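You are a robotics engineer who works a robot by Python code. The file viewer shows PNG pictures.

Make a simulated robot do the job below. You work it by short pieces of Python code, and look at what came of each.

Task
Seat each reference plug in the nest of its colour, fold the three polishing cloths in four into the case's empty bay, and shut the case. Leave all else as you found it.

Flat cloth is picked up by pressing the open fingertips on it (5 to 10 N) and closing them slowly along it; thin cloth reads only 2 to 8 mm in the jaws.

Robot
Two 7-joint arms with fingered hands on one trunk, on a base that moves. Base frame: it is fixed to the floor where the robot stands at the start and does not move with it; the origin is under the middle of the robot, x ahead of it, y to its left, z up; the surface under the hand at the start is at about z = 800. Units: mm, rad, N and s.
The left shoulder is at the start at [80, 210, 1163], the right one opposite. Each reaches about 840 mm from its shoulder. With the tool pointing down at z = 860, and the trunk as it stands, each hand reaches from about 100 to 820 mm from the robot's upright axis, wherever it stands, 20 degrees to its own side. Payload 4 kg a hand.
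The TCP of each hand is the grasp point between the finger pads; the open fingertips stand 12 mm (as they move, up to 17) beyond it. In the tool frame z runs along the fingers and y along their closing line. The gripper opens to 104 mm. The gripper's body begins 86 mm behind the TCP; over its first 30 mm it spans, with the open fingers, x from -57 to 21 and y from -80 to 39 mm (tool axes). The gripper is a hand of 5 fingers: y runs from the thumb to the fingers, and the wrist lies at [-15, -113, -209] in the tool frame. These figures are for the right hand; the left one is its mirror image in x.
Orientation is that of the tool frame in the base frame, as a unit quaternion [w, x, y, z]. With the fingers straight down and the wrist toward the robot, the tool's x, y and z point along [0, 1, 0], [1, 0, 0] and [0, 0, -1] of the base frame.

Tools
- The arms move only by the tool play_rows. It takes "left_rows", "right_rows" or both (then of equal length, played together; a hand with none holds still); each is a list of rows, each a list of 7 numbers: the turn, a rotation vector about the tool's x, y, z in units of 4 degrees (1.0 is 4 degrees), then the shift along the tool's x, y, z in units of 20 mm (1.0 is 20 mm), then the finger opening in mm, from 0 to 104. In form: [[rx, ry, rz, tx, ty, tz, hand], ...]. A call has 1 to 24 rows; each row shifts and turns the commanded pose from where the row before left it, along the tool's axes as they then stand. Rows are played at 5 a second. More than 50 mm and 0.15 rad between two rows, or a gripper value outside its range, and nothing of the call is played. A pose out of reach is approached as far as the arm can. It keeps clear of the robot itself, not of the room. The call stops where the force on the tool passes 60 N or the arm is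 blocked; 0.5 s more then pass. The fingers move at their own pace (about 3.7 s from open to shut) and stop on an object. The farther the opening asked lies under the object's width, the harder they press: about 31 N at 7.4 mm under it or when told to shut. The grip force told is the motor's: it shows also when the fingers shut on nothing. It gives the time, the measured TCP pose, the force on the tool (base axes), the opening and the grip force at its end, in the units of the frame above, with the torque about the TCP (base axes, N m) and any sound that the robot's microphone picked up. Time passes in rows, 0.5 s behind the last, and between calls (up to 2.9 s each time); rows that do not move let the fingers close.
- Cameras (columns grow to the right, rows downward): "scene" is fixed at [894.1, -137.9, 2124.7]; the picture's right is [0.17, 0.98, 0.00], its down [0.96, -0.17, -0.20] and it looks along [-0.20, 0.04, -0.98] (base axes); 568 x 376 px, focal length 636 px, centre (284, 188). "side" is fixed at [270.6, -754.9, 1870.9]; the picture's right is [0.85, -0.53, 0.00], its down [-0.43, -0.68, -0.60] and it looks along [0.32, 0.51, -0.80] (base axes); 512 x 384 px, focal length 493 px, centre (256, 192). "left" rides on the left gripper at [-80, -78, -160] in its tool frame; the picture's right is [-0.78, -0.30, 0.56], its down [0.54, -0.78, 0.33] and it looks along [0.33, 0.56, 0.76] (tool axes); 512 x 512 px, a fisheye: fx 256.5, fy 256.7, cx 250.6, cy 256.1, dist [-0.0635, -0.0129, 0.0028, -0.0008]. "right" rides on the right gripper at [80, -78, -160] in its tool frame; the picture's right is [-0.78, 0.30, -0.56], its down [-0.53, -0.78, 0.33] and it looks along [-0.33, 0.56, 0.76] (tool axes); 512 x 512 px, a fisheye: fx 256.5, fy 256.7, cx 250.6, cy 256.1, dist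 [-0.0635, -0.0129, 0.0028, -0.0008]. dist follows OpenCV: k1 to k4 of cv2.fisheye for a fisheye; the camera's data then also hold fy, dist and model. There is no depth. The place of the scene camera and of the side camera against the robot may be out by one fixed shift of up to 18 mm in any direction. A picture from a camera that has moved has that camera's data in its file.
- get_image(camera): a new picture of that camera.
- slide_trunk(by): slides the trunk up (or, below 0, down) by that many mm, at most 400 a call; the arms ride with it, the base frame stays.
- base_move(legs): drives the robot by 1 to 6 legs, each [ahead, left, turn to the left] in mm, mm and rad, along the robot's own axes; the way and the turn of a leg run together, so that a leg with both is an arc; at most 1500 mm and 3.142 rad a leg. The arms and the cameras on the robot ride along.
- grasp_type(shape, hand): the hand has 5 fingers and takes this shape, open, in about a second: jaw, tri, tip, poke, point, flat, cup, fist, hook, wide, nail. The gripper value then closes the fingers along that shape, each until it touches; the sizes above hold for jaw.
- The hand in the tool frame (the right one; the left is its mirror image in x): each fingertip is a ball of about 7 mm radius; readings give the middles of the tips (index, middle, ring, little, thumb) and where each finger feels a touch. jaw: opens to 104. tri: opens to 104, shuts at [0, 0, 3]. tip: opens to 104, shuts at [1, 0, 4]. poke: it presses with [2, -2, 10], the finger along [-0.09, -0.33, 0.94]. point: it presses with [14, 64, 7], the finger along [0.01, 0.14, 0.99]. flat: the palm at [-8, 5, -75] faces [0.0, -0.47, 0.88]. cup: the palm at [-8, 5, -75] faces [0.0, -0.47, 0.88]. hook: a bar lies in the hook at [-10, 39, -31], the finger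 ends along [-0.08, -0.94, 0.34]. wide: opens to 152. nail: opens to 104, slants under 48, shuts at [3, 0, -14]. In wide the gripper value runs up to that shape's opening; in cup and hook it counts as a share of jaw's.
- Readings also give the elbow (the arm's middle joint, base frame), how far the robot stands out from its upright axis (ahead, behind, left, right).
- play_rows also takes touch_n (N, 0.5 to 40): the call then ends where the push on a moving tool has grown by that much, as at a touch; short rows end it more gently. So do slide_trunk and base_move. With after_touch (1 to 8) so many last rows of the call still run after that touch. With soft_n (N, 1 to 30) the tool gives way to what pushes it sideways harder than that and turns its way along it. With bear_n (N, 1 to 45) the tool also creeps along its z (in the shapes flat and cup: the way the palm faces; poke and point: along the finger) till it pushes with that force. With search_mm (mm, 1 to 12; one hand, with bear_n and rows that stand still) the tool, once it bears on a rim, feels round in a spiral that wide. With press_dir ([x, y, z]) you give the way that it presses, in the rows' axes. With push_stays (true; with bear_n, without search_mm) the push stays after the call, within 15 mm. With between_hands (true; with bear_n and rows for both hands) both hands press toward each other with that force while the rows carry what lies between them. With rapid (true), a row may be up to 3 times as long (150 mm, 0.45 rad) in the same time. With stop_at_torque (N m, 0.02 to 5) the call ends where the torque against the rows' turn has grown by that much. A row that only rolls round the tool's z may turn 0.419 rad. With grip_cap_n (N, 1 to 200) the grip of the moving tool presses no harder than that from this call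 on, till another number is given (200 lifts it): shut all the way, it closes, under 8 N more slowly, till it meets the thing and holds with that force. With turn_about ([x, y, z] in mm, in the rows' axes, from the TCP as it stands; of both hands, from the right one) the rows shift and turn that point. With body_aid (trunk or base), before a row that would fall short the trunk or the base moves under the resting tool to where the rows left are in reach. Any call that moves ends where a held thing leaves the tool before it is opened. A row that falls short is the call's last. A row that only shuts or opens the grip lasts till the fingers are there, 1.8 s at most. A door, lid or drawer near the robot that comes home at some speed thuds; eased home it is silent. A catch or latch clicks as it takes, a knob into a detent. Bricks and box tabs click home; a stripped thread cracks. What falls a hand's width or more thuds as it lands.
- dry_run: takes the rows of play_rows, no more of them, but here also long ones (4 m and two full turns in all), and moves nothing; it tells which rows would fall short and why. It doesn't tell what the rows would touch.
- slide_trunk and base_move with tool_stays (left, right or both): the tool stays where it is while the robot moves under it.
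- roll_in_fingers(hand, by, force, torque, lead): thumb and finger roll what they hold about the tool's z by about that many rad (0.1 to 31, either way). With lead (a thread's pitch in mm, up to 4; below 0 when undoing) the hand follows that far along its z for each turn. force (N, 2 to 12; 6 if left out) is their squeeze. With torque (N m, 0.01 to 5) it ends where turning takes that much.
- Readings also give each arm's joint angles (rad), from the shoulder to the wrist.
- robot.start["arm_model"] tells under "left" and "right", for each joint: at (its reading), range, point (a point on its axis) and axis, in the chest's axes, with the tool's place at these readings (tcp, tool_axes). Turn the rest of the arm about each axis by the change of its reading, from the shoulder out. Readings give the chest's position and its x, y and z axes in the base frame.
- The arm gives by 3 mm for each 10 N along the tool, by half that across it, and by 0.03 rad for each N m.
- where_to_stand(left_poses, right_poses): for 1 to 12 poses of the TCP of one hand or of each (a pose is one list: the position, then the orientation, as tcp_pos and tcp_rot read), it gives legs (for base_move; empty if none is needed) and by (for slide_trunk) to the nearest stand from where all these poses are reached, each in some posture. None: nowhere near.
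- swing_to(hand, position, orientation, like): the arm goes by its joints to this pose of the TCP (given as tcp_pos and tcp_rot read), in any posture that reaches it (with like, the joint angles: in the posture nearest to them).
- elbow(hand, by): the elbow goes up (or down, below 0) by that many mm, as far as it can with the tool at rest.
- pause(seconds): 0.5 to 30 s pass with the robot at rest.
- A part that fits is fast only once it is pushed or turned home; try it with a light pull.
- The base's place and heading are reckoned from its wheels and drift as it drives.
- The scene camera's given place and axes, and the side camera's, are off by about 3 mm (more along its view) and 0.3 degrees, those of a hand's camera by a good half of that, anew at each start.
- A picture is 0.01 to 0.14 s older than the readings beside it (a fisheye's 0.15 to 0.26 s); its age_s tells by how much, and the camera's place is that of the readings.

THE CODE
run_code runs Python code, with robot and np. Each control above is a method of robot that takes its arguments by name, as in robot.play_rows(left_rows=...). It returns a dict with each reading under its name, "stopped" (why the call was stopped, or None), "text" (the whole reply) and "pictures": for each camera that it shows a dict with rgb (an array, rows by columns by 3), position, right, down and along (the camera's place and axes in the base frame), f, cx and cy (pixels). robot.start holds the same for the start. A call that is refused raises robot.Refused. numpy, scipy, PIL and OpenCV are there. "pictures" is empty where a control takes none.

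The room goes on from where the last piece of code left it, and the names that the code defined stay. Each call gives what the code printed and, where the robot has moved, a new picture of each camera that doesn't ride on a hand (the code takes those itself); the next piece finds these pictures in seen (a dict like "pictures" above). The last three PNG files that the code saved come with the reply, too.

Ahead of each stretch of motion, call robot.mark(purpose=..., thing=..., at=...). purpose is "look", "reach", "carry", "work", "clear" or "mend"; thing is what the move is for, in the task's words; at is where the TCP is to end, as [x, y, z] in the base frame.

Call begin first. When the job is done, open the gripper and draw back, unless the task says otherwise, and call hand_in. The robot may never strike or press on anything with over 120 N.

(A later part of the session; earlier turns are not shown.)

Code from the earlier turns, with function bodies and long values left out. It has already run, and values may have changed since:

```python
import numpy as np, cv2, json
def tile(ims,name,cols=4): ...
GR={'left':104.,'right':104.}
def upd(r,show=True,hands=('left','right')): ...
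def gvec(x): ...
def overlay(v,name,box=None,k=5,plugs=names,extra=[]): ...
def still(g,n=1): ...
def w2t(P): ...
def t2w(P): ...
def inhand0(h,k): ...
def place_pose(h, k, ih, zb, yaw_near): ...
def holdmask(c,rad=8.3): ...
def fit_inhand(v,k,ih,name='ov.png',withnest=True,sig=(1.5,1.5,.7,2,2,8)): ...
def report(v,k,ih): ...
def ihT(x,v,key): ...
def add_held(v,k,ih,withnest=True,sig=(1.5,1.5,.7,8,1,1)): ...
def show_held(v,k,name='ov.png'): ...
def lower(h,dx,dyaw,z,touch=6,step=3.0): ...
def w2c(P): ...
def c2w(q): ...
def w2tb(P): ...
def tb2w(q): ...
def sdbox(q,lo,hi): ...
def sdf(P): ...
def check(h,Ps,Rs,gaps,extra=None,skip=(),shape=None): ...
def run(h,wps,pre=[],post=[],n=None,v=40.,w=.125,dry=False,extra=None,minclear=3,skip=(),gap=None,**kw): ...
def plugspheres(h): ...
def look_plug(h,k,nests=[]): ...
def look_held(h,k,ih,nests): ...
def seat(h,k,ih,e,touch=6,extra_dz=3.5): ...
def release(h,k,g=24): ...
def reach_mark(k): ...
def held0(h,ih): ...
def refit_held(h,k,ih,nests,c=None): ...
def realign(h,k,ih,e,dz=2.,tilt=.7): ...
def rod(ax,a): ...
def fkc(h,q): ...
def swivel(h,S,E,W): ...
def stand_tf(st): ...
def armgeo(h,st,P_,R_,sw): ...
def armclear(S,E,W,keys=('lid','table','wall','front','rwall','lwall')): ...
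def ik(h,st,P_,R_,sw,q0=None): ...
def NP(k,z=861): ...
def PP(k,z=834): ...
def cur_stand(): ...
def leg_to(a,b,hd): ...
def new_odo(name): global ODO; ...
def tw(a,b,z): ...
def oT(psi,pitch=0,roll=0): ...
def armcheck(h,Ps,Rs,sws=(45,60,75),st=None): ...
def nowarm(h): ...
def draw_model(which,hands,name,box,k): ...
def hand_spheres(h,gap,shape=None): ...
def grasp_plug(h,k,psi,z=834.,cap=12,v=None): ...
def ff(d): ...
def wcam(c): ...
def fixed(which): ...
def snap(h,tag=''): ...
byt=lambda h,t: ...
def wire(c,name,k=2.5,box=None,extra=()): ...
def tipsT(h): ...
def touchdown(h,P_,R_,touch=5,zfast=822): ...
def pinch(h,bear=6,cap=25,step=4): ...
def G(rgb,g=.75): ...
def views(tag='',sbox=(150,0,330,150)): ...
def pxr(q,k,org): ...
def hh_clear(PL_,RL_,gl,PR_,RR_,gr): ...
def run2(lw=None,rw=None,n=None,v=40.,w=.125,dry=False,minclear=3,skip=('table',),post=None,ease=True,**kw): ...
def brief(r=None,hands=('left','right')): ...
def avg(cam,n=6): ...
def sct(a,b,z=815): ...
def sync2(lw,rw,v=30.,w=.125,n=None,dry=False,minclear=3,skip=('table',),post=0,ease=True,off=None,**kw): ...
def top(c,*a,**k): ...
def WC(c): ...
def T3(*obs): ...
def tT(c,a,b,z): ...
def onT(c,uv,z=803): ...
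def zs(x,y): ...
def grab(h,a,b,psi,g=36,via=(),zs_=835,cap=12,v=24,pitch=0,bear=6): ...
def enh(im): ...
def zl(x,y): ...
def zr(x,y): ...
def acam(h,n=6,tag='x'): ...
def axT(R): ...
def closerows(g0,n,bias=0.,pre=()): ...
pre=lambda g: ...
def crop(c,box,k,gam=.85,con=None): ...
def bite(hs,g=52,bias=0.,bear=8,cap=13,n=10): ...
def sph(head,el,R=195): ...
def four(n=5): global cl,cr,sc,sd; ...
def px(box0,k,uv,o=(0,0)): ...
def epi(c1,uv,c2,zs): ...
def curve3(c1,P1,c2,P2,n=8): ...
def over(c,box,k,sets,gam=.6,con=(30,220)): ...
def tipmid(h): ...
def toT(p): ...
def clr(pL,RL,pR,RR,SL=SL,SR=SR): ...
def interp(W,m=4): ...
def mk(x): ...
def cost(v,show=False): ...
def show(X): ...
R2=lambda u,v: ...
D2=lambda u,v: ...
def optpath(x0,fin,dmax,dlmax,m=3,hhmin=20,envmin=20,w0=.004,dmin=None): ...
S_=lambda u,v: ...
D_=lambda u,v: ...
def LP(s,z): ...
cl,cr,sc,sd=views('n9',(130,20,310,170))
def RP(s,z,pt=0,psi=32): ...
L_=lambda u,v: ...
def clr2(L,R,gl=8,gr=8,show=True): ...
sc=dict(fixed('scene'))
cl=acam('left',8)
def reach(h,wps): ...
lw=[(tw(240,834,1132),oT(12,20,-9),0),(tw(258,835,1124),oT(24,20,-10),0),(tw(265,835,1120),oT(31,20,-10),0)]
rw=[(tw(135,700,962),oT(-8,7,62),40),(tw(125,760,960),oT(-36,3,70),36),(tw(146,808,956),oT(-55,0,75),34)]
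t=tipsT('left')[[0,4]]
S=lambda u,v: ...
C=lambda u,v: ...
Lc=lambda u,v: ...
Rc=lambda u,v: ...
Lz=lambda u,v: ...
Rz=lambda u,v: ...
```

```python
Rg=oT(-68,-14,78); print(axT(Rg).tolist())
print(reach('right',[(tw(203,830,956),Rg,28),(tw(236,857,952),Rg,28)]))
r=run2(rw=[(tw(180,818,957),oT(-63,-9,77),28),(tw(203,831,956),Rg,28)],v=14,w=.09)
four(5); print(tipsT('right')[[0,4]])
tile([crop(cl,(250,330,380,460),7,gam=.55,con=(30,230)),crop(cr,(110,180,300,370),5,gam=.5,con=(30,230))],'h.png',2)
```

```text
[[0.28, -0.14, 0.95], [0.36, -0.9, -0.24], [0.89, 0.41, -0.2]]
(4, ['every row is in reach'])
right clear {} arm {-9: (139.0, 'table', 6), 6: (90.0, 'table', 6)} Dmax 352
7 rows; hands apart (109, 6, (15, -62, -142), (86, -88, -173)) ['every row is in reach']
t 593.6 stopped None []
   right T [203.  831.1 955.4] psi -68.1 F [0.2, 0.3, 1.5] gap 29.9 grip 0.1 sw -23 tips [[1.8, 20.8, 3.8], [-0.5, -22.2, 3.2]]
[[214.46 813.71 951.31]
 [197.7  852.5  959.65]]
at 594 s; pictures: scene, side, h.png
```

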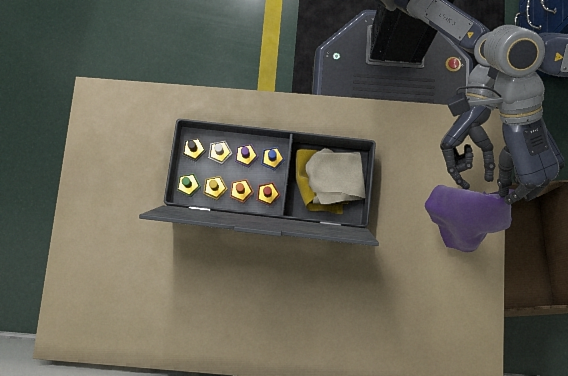

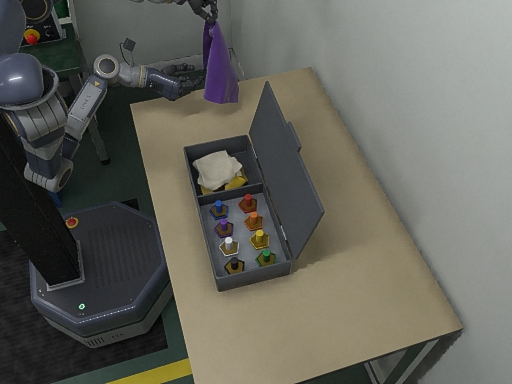

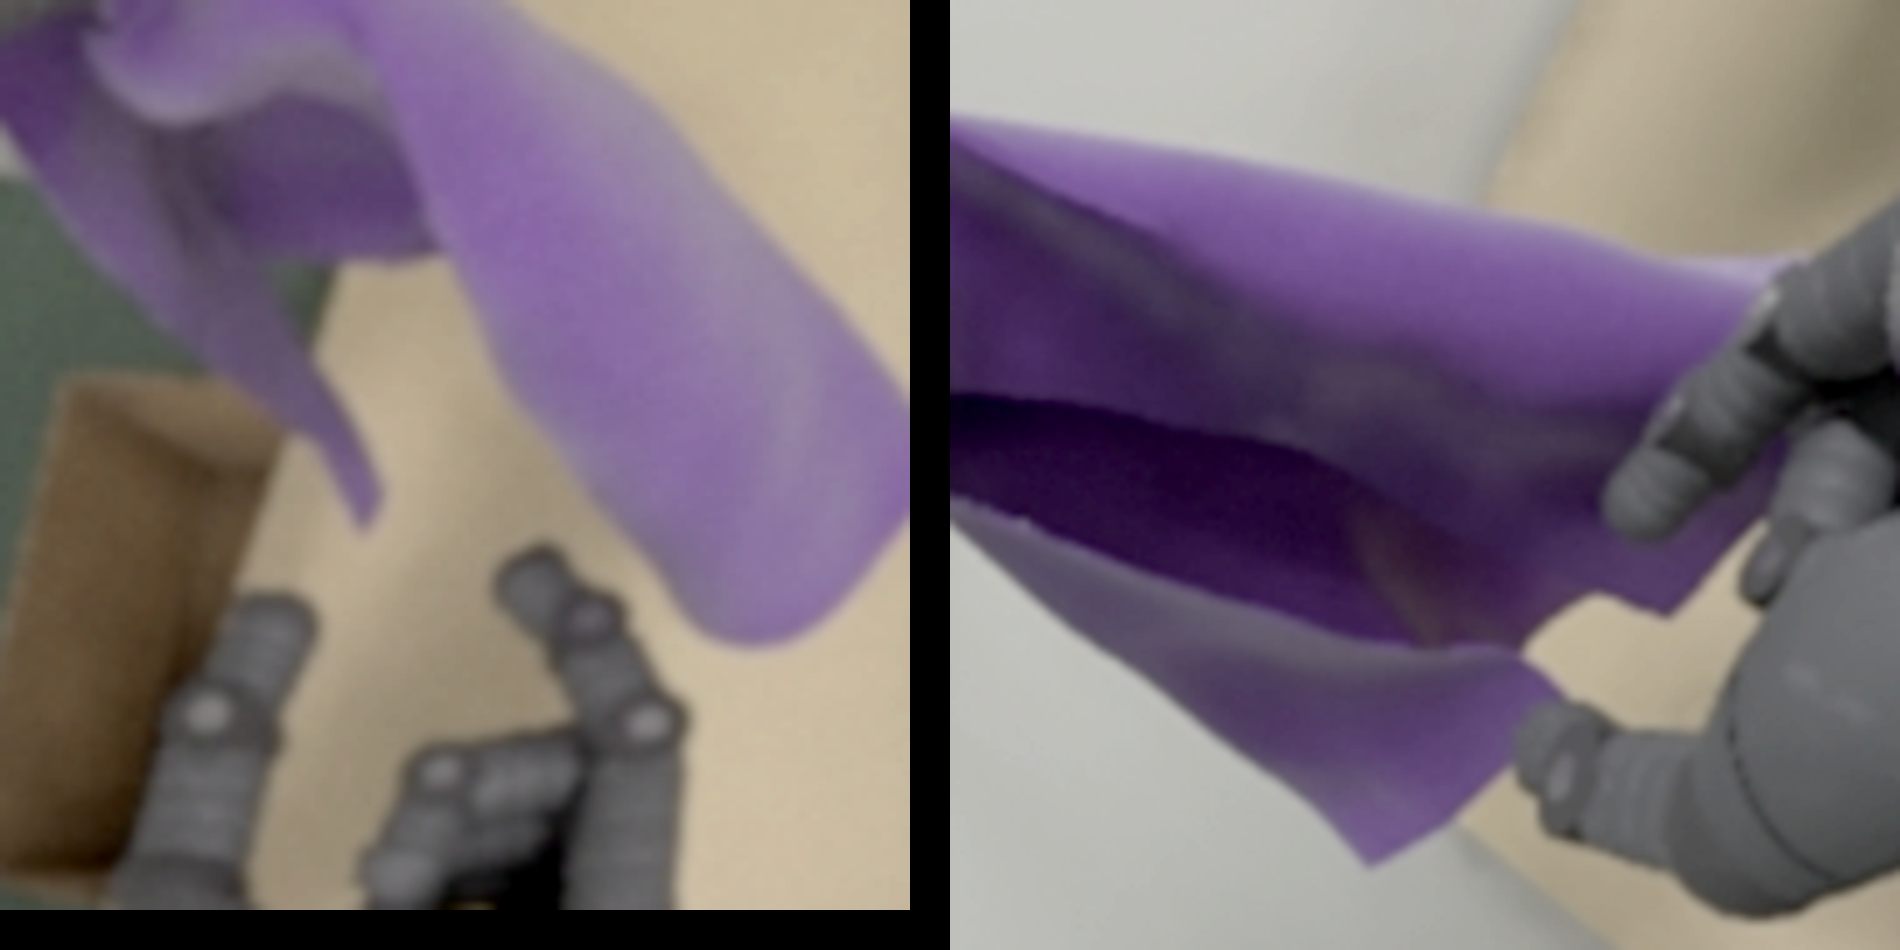

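```python
r=run2(rw=[(tw(217,846,954),Rg,28),(tw(236,859,952),Rg,28)],v=10,w=.09)
four(5); print(tipsT('right')[[0,4]])
tile([crop(cl,(250,330,380,460),7,gam=.55,con=(30,230)),crop(cr,(110,180,300,370),5,gam=.5,con=(30,230))],'h.png',2)
```

```text
right clear {} arm {-38: (156.0, 'table', 6), -23: (142.0, 'table', 6)} Dmax 391
7 rows; hands apart (98, 6, (15, -62, -142), (86, -88, -173)) ['every row is in reach']
t 595.3 stopped None []
   right T [235.6 859.  952.4] psi -68.2 F [0.9, 0.3, 2.1] gap 29.9 grip 0.1 sw -29 tips [[1.8, 20.8, 3.8], [-0.5, -22.2, 3.2]]
[[247.02 841.58 948.34]
 [230.31 880.4  956.61]]
at 595 s; pictures: scene, side, h.png
```

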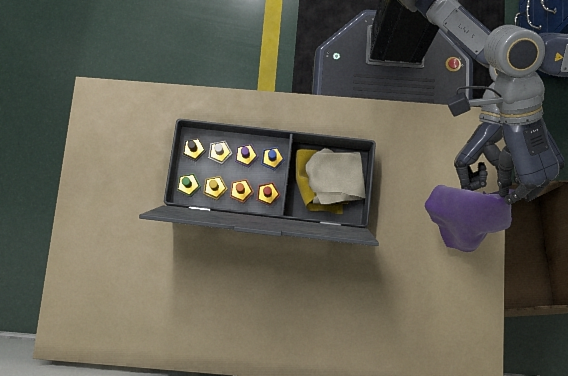

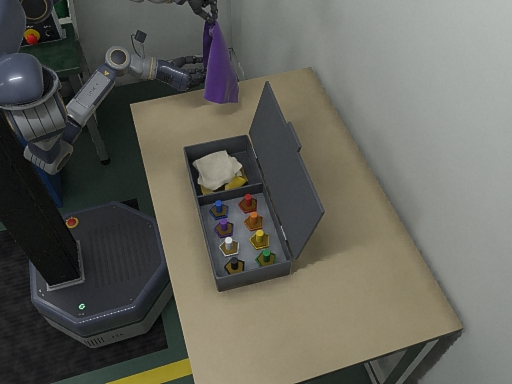

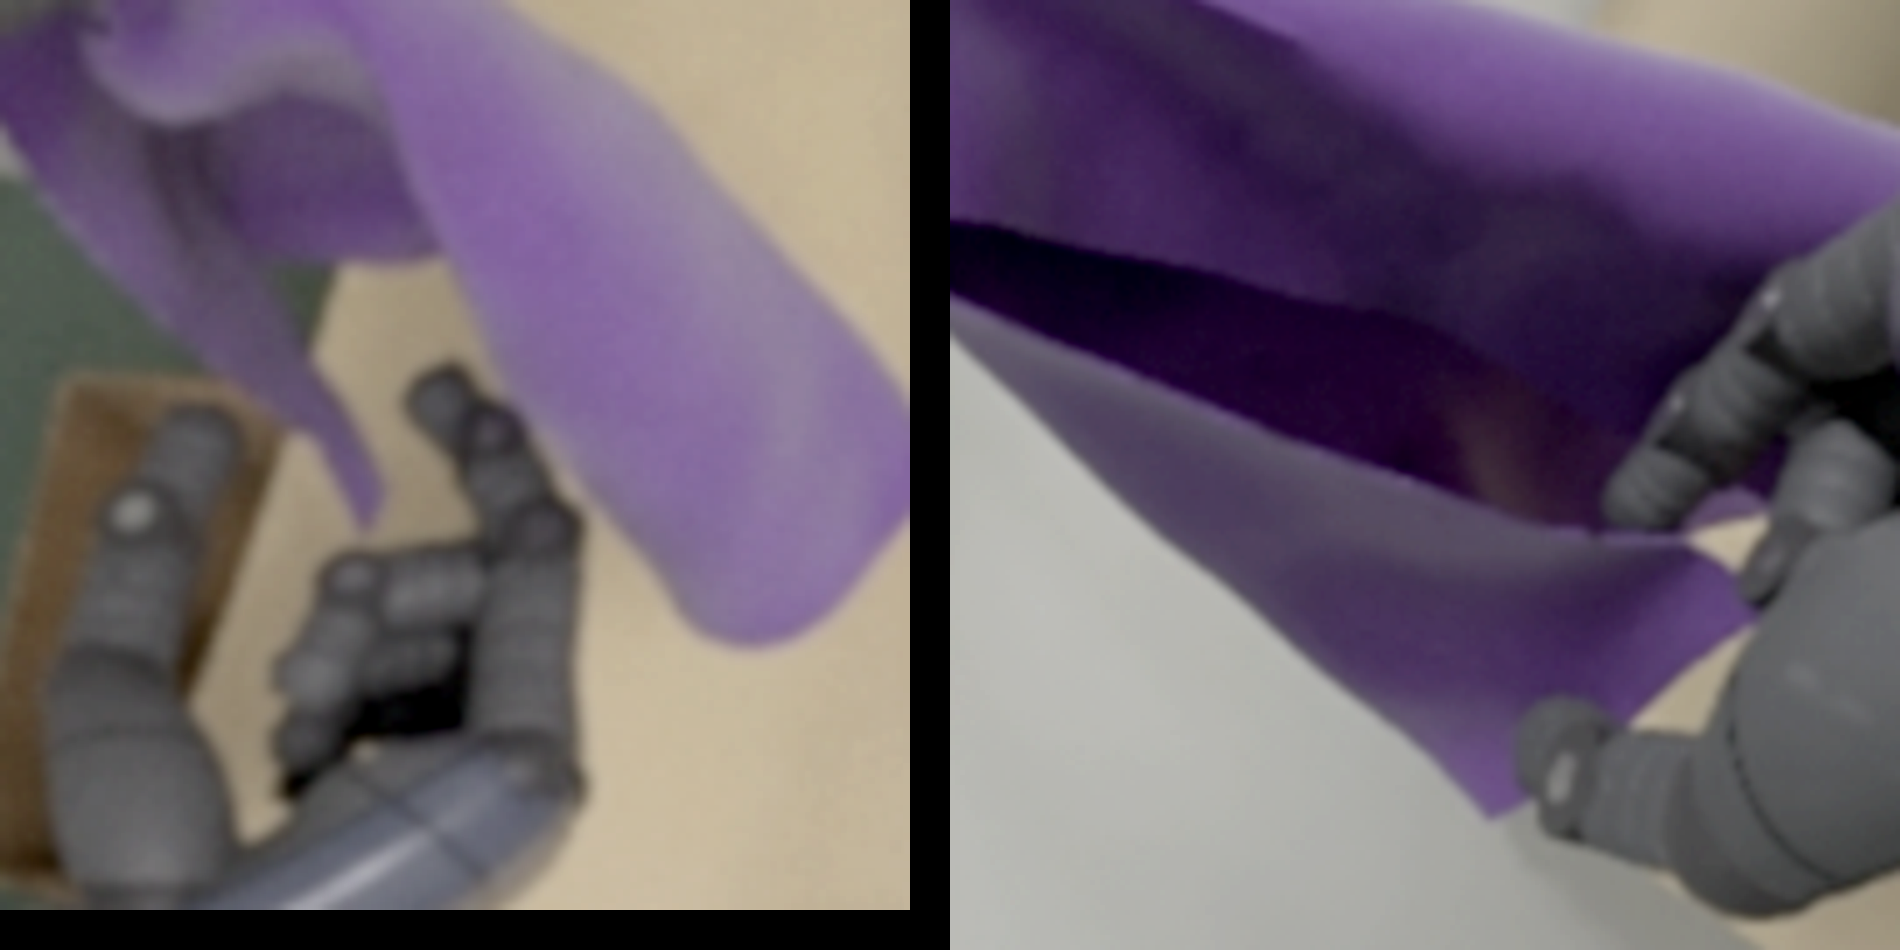

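```python
robot.mark(purpose='work',thing='pinch the purple cloth\'s second corner',at=[float(x) for x in tw(238,860,952)])
r=robot.play_rows(right_rows=[[0.,0,0,.03,0,.08,20],[0,0,0,.02,0,.07,12],[0,0,0,0,0,0,0],[0,0,0,0,0,0,0],[0,0,0,0,0,0,0]],grip_cap_n=13); GR['right']=0; upd(r,False); brief(r)
four(5); t=tipsT('right')[[0,4]]; print(t,np.linalg.norm(t[0]-t[1]))
tile([crop(cl,(250,330,380,460),7,gam=.55,con=(30,230)),crop(cr,(110,180,300,370),5,gam=.5,con=(30,230))],'h.png',2)
```

```text
t 598.1 stopped None []
   left T [ 264.4  835.  1120.2] psi 31.0 F [-0.2, 1.3, -2.2] gap 0.0 grip 6.2 sw 98 tips [[-2.6, 4.2, 4.1], [-0.8, -10.0, 4.1]]
   right T [238.8 859.7 952.6] psi -68.2 F [-0.7, 0.5, 1.3] gap 0.0 grip 13.1 sw -29 tips [[1.9, 3.3, 3.8], [-0.1, -8.1, 4.3]]
[[243.86 858.02 952.84]
 [239.62 868.77 953.58]] 11.58490397025373
at 598 s; pictures: scene, side, h.png
```

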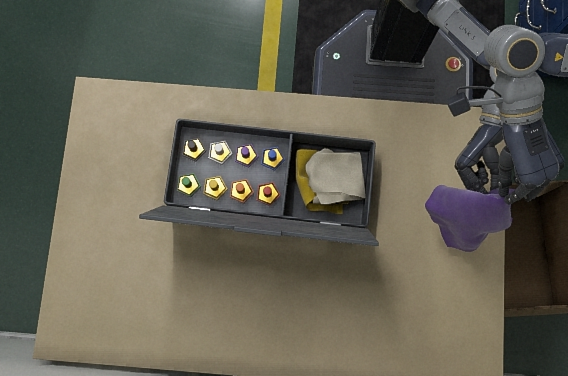

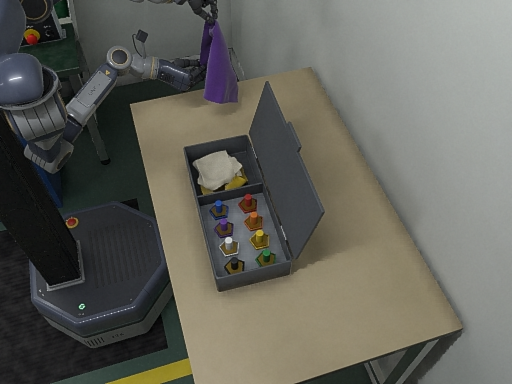

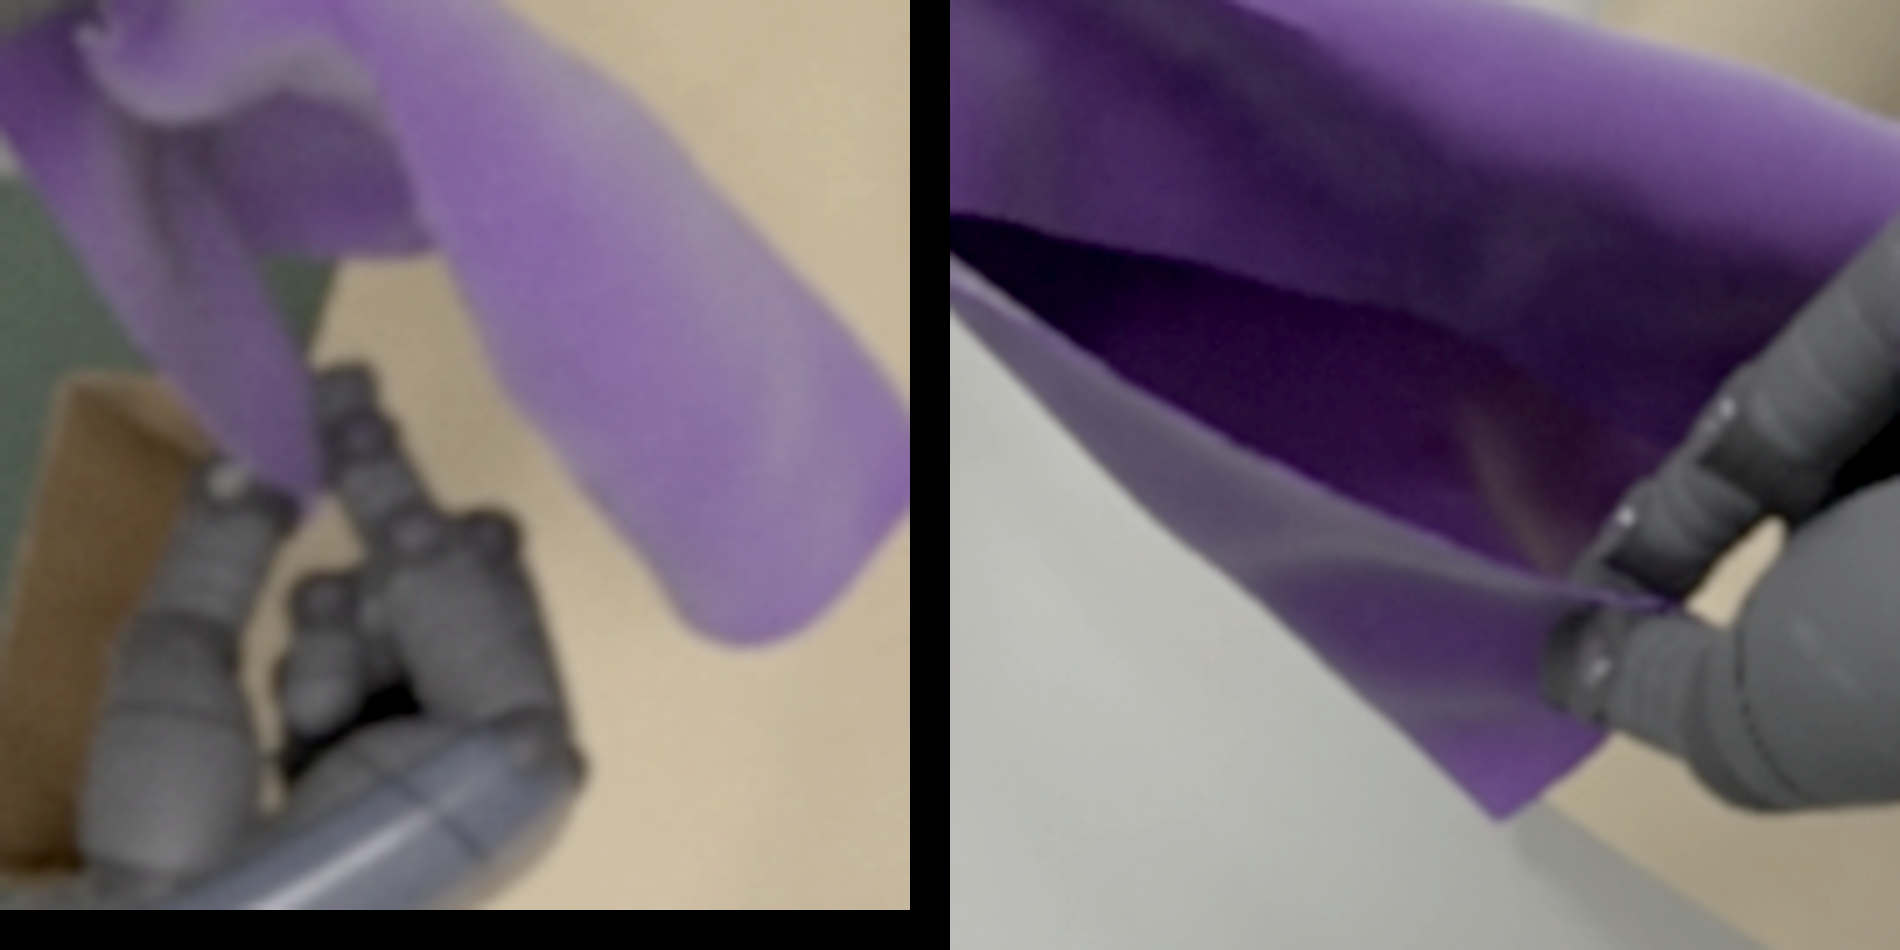

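```python
for aR,Ro in [(110,(-50,0,30)),(110,(-45,10,40)),(130,(-50,0,40)),(130,(-60,0,45)),(130,(-40,0,20))]:
    w=[(tw(aR,900,1045),oT(*Ro),0),(tw(aR,955,1010),oT(*Ro),0),(tw(aR,695,845),oT(*Ro),0),(tw(aR,900,828),oT(*Ro),0)]
    print(aR,Ro,reach('right',w))
for aL,Lo in [(310,(25,0,-10)),(310,(25,-15,-10)),(325,(35,-10,-10)),(325,(10,-15,-10))]:
    w=[(tw(aL,900,1045),oT(*Lo),0),(tw(aL,955,1010),oT(*Lo),0),(tw(aL,695,845),oT(*Lo),0),(tw(aL,900,828),oT(*Lo),0)]
    print(aL,Lo,reach('left',w))
for b,z in((900,1045),(695,845),(900,828)): clr2((325,b,z,25,0,-10),(130,b,z,-50,0,40))
```

```text
110 (-50, 0, 30) (20, ['right hand would fall short: row 8, 9 (row 8: the arm would meet the other arm; short by 11.0 mm and 0.0 rad; another posture of the arm reaches the last pose; with body_aid the robot looks for a place from which the rows are in reach)'])
110 (-45, 10, 40) (19, ['right hand would fall short: row 8 (row 8: the arm would meet the other arm; short by 45.0 mm and 0.0 rad; another posture of the arm reaches the last pose; with body_aid the robot looks for a place from which the rows are in reach)'])
130 (-50, 0, 40) (19, ['every row is in reach'])
130 (-60, 0, 45) (18, ['right hand would fall short: row 6, 7 (row 6: the arm would meet the other arm; short by 26.0 mm and 0.017 rad; another posture of the arm reaches the last pose; with body_aid the robot looks for a place from which the rows are in reach)'])
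130 (-40, 0, 20) (21, ['right hand would fall short: row 10 (row 10: the arm would meet the other arm; short by 9.0 mm and 0.0 rad; another posture of the arm reaches the last pose; with body_aid the robot looks for a place from which the rows are in reach)'])
310 (25, 0, -10) (15, ['left hand would fall short: row 13, 14, 15 (row 13: the arm would meet the other arm; short by 33.0 mm and 0.0 rad; another posture of the arm reaches the last pose; with body_aid the robot looks for a place from which the rows are in reach)'])
310 (25, -15, -10) (17, ['every row is in reach'])
325 (35, -10, -10) (17, ['every row is in reach'])
325 (10, -15, -10) (18, ['every row is in reach'])
hh 92 ((15, -113, -209), (86, -88, -173)) L {} R {}
hh 92 ((15, -113, -209), (86, -88, -173)) L {'back': 27.7, 'lwall': 27.7, 'lid': 26.5} R {'front': -7.0, 'lwall': -7.0}
hh 92 ((15, -113, -209), (86, -88, -173)) L {} R {}
at 598 s; pictures: scene, side
```

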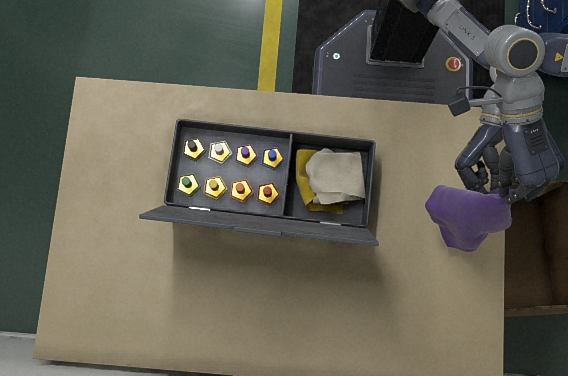

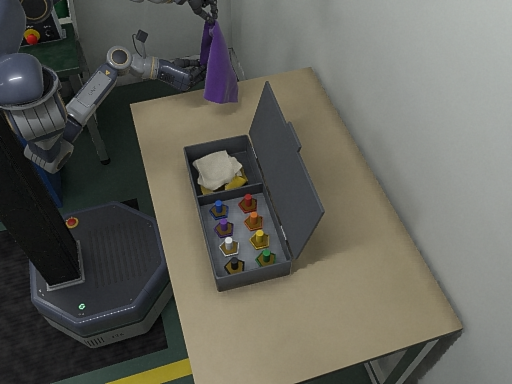

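```python
lw=[(tw(290,848,1102),oT(31,10,-10),0),(tw(312,866,1078),oT(31,0,-10),0),(tw(323,880,1058),oT(31,-8,-10),0)]
rw=[(tw(196,868,968),oT(-63,-8,62),0),(tw(160,876,1004),oT(-58,-2,46),0),(tw(146,882,1052),oT(-55,0,35),0)]
sync2(lw,rw,v=18,w=.1,dry=True)
robot.mark(purpose='work',thing='spread the purple cloth between both hands',at=[float(x) for x in tw(146,882,1052)])
r=sync2(lw,rw,v=18,w=.1,post=3)
four(2); four(6)
for h in('left','right'):
    t=tipsT(h)[[0,4]]; print(h,t,np.linalg.norm(t[0]-t[1]))
tile([crop(cl,(160,180,500,512),2.8,gam=.6,con=(20,230)),crop(cr,(60,100,420,460),2.6,gam=.6,con=(20,230))],'h.png',2)
tile([crop(sd,(130,0,290,170),5.5,gam=.6),crop(sc,(390,80,568,260),5,gam=.6)],'f.png',2)
```

```text
left clear {} arm {83: (302.0, 'lid', 7), 98: (302.0, 'lid', 7)} Dmax 430
right clear {} arm {-44: (164.0, 'table', 0), -29: (153.0, 'table', 0)} Dmax 388
12 rows; hands apart (90, 9, (15, -113, -209), (86, -88, -173)) TCP dist 165..177 ['every row is in reach']
left clear {} arm {83: (302.0, 'lid', 7), 98: (302.0, 'lid', 7)} Dmax 430
right clear {} arm {-44: (164.0, 'table', 0), -29: (153.0, 'table', 0)} Dmax 388
12 rows; hands apart (90, 9, (15, -113, -209), (86, -88, -173)) TCP dist 165..177 ['every row is in reach']
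t 601.5 stopped None []
   left T [ 322.   880.3 1057.2] psi 31.0 F [-4.4, 2.7, 0.5] gap 0.0 grip 13.0 sw 81 tips [[-2.1, 3.3, 3.8], [0.3, -11.6, 3.8]]
   right T [ 146.5  882.2 1052.5] psi -54.7 F [3.1, -1.2, -0.2] gap 0.0 grip 13.2 sw -43 tips [[1.7, 3.7, 3.6], [-1.3, -7.1, 4.6]]
left [[ 325.83  879.43 1053.39]
 [ 311.92  873.83 1055.07]] 15.092050887801946
right [[ 151.44  881.16 1050.51]
 [ 143.65  888.89 1048.01]] 11.253443917308122
at 602 s; pictures: scene, side, h.png, f.png
```

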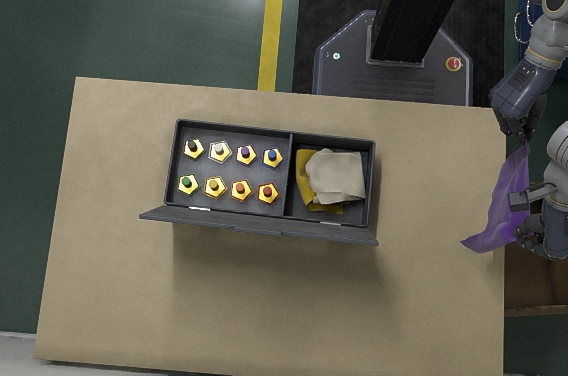

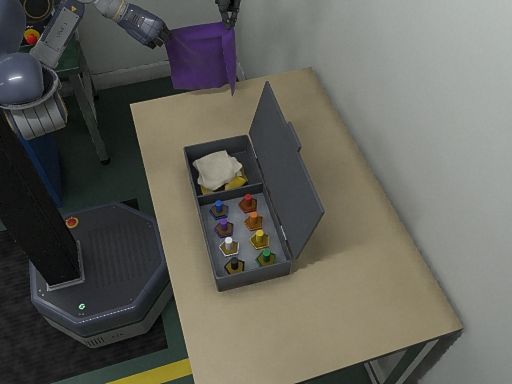

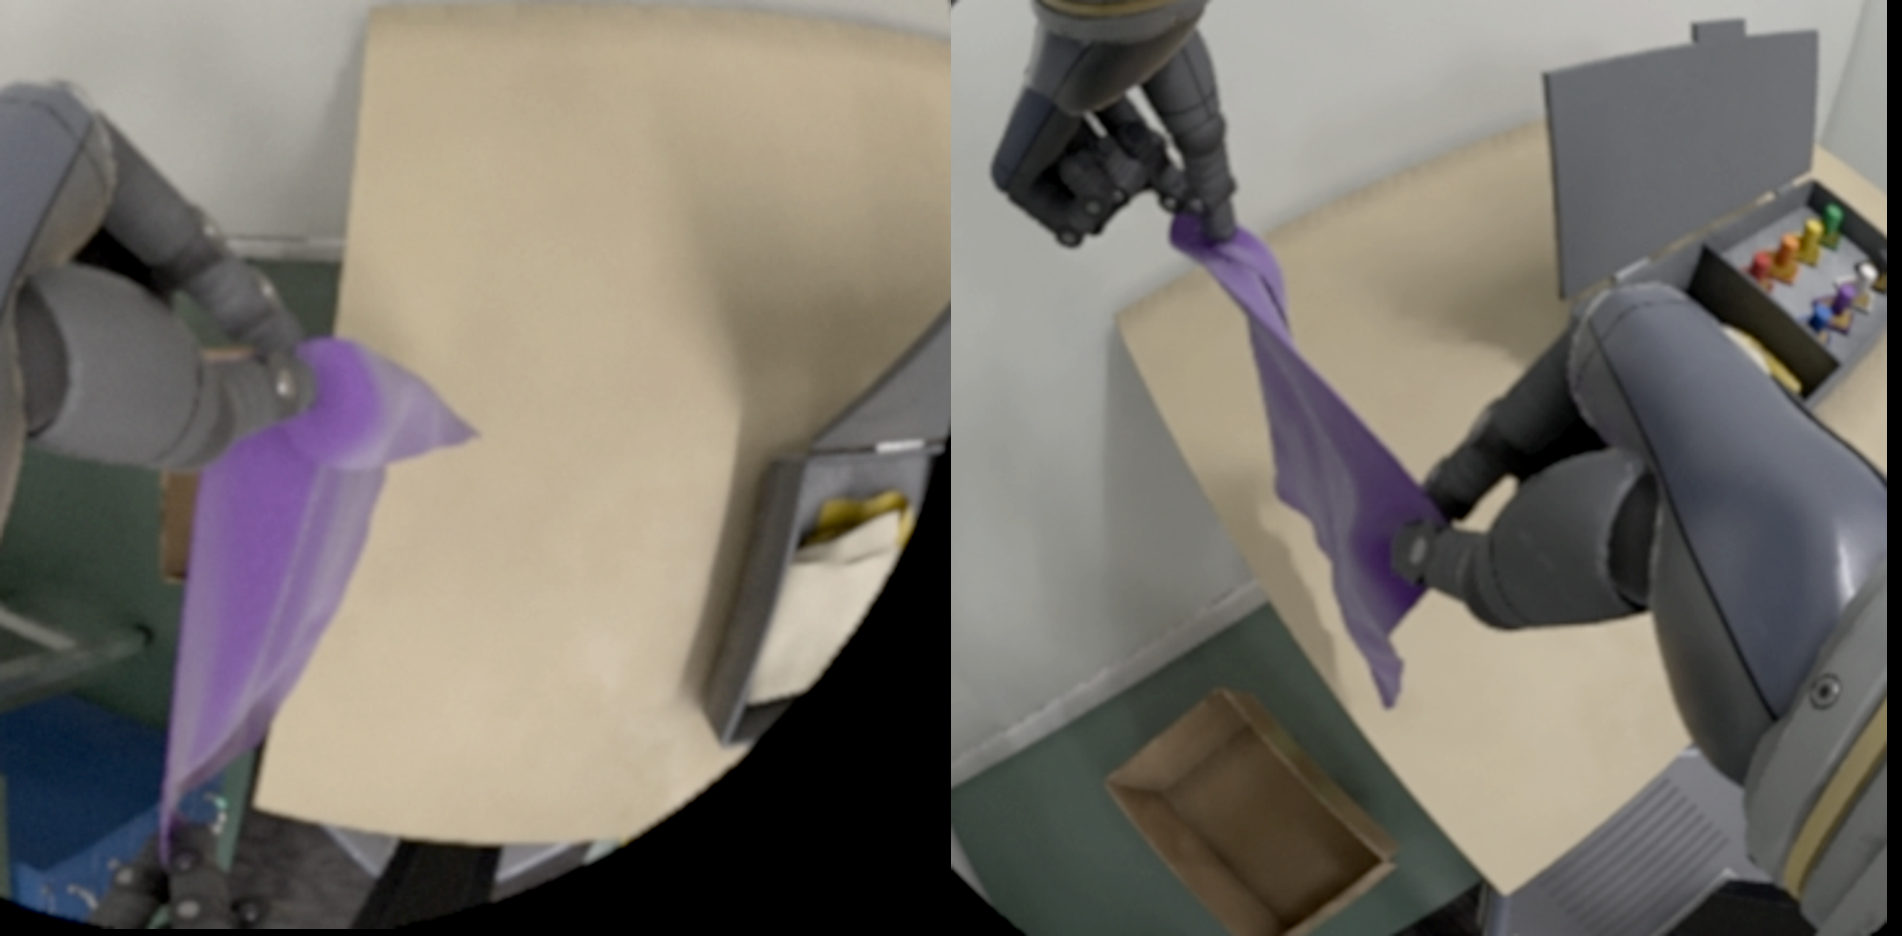

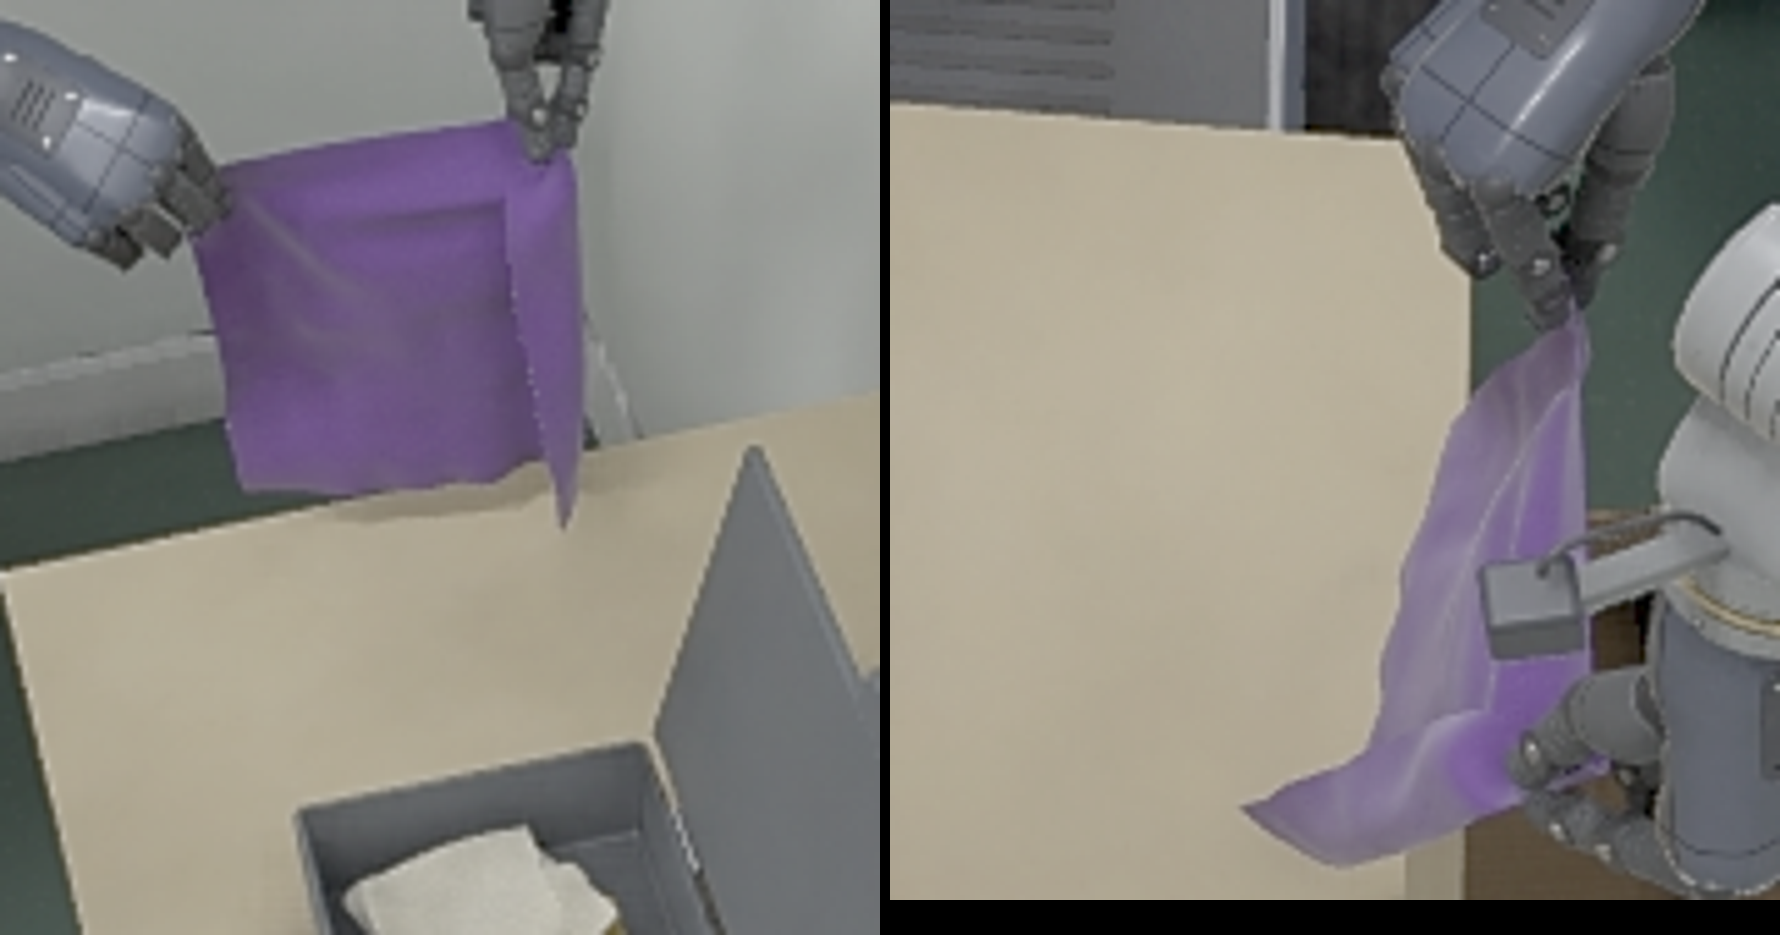

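```python
four(10)
tile([crop(cl,(215,280,345,380),7,gam=.55,con=(40,230)),crop(cr,(125,150,215,260),8.5,gam=.5,con=(30,230))],'h.png',2)
tile([crop(sd,(205,10,250,100),10,gam=.5,con=(40,230)),crop(sc,(455,195,545,260),12,gam=.5,con=(40,230))],'f.png',2)
S=lambda u,v:px((130,0),5.5,(u,v)); C=lambda u,v:px((390,80),5,(u,v),(890,0)); Lc=lambda u,v:px((160,180),2.8,(u,v)); Rc=lambda u,v:px((60,100),2.6,(u,v),(951,0))
print('P4',T3((sd,S(565,530)),(sc,C(1240,805)),(cl,Lc(482,435))))
print('P3',T3((sd,S(242,488)),(cr,Rc(1392,708))))
print('bend low',T3((sd,S(582,440)),(sc,C(1345,865))))
```

```text
P4 (array([304.7, 835.5, 839.4]), array([-0.6,  0.1,  0.3,  0.3,  0.3, -0. ]))
P3 (array([142.8, 915.7, 845.2]), array([-0.3,  0.1, -0.1, -0.1]))
bend low (array([328.5, 868.4, 869.8]), array([ 0.4,  0.1,  0.2, -0.3]))
at 602 s; pictures: h.png
```

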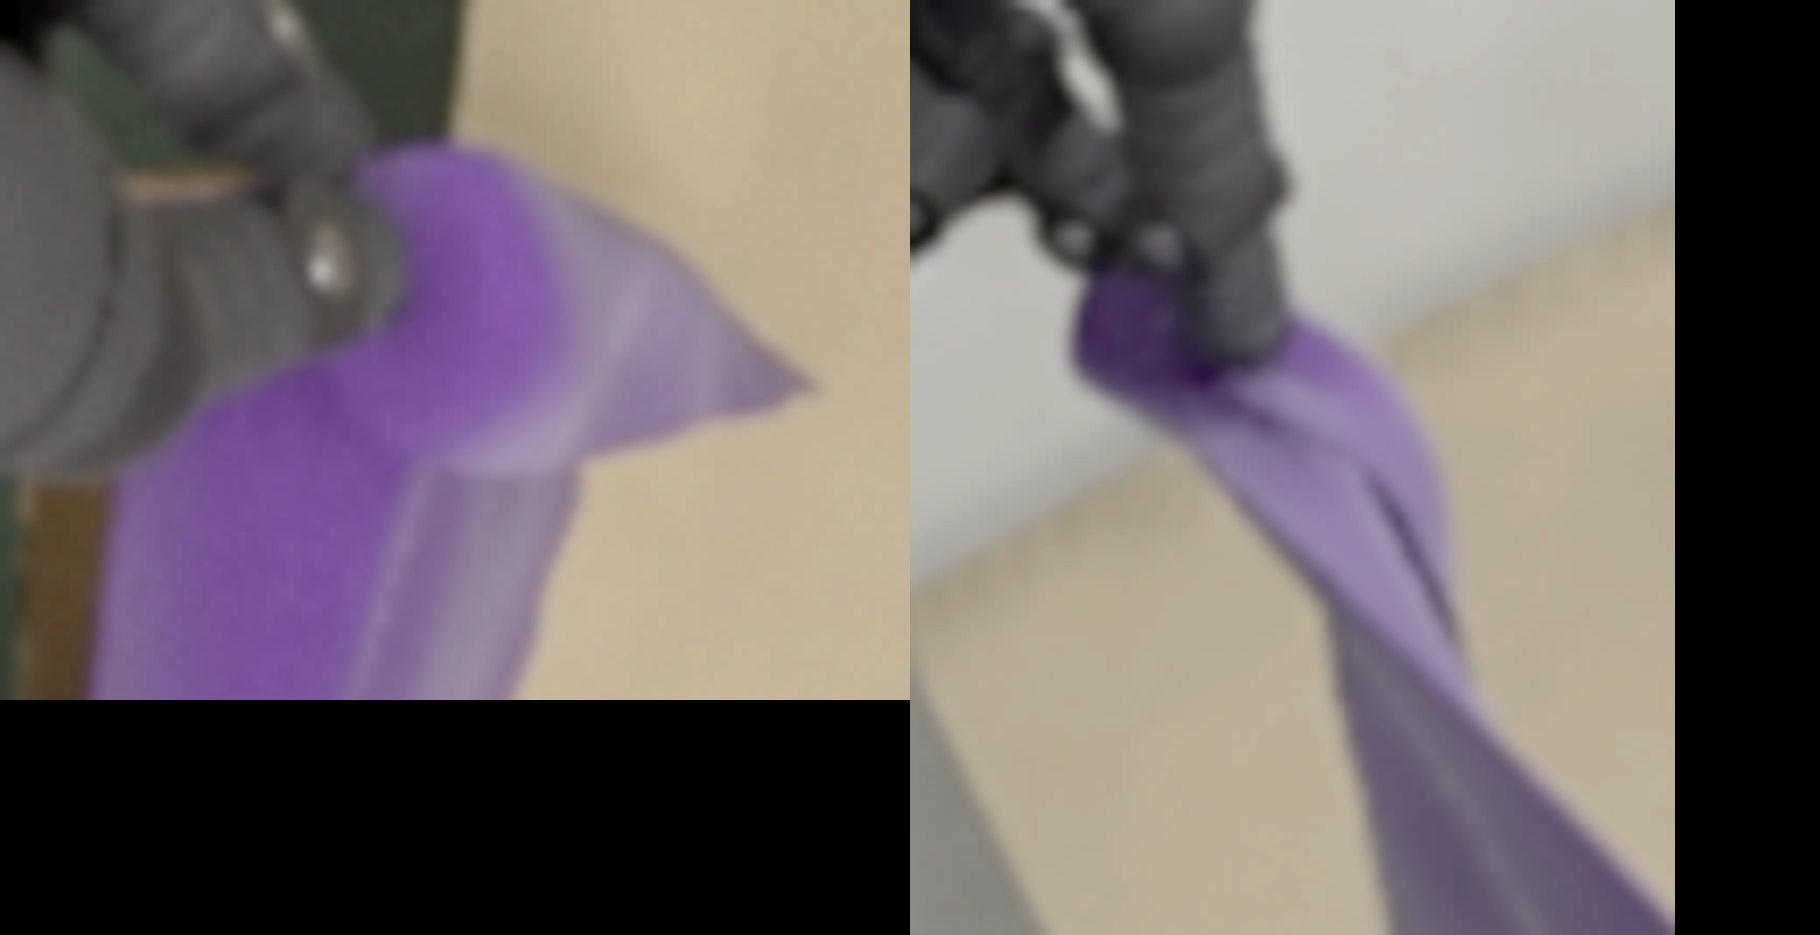

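```python
Ro=oT(-55,0,35)
lw=[(tw(352,945,1050),oT(40,-6,-12),0),(tw(360,960,1026),oT(43,-5,-13),0),(tw(350,958,1007),oT(43,-5,-13),0),(tw(292,945,1002),oT(40,-5,-13),0)]
rw=[(tw(180,946,1047),Ro,0),(tw(188,960,1025),Ro,0),(tw(178,958,1008),Ro,0),(tw(120,945,1003),Ro,0)]
sync2(lw,rw,v=16,w=.1,dry=True)
lw2=[(tw(286,900,984),oT(38,-5,-12),0),(tw(286,820,935),oT(35,-5,-12),0),(tw(286,750,888),oT(32,-5,-12),0),(tw(286,705,860),oT(30,-5,-12),0)]
rw2=[(tw(114,900,984),Ro,0),(tw(114,820,935),Ro,0),(tw(114,750,888),oT(-55,0,30),0),(tw(114,705,860),oT(-55,0,25),0)]
sync2(lw+lw2,rw+rw2,v=30,w=.1,dry=True)
```

```text
left clear {} arm {66: (305.0, 'lid', 0), 81: (305.0, 'lid', 0)} Dmax 436
right clear {} arm {-58: (298.0, 'table', 7), -43: (247.0, 'table', 8)} Dmax 451
14 rows; hands apart (76, 13, (15, -113, -209), (86, -88, -173)) TCP dist 172..175 ['every row is in reach']
left clear {} arm {66: (135.0, 'lid', 17), 81: (135.0, 'lid', 17)} Dmax 460
right clear {'front': (16.7, 17, (-27, 20, -23)), 'lwall': (16.7, 17, (-27, 20, -23))} arm {-58: (197.0, 'table', 17), -43: (196.0, 'table', 17)} Dmax 449
18 rows; hands apart (54, 17, (15, -113, -209), (86, -88, -173)) TCP dist 172..175 ['every row is in reach']
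at 602 s; pictures: scene, side
```

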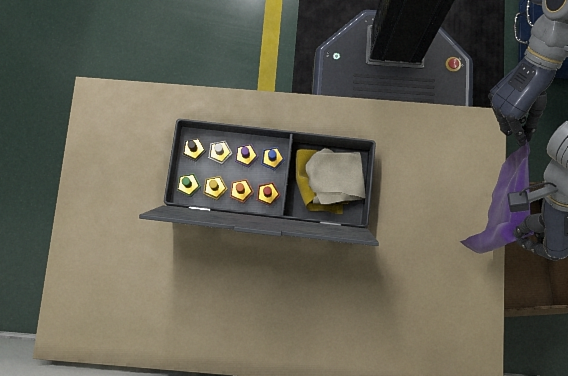

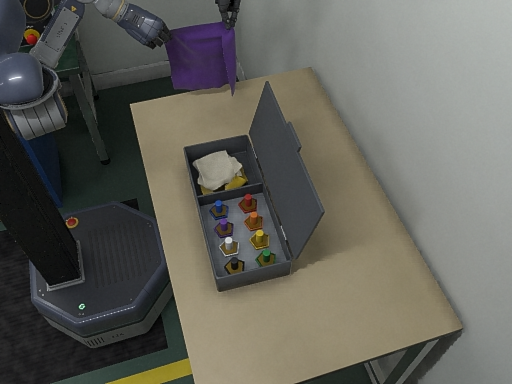

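```python
robot.mark(purpose='work',thing='lay the purple cloth out flat',at=[float(x) for x in tw(114,705,860)])
r=sync2(lw,rw,v=16,w=.1)
four(4)
tile([crop(cl,(160,180,500,512),2.8,gam=.6,con=(20,230)),crop(cr,(60,100,420,460),2.6,gam=.6,con=(20,230))],'h.png',2)
tile([crop(sd,(130,0,290,170),5.5,gam=.6),crop(sc,(390,80,568,260),5,gam=.6)],'f.png',2)
```

```text
left clear {} arm {66: (305.0, 'lid', 0), 81: (305.0, 'lid', 0)} Dmax 436
right clear {} arm {-58: (298.0, 'table', 7), -43: (247.0, 'table', 8)} Dmax 451
14 rows; hands apart (76, 13, (15, -113, -209), (86, -88, -173)) TCP dist 172..175 ['every row is in reach']
t 605.5 stopped None []
   left T [ 292.5  944.9 1002.3] psi 40.1 F [-2.1, 2.1, -0.7] gap 0.0 grip 6.8 sw 81 tips [[-3.0, 2.8, 4.1], [0.3, -11.6, 3.8]]
   right T [ 120.   944.7 1002.3] psi -55.0 F [2.2, 0.0, 0.5] gap 0.0 grip 13.1 sw -38 tips [[1.7, 3.7, 3.6], [-1.3, -7.1, 4.6]]
at 606 s; pictures: scene, side, h.png, f.png
```

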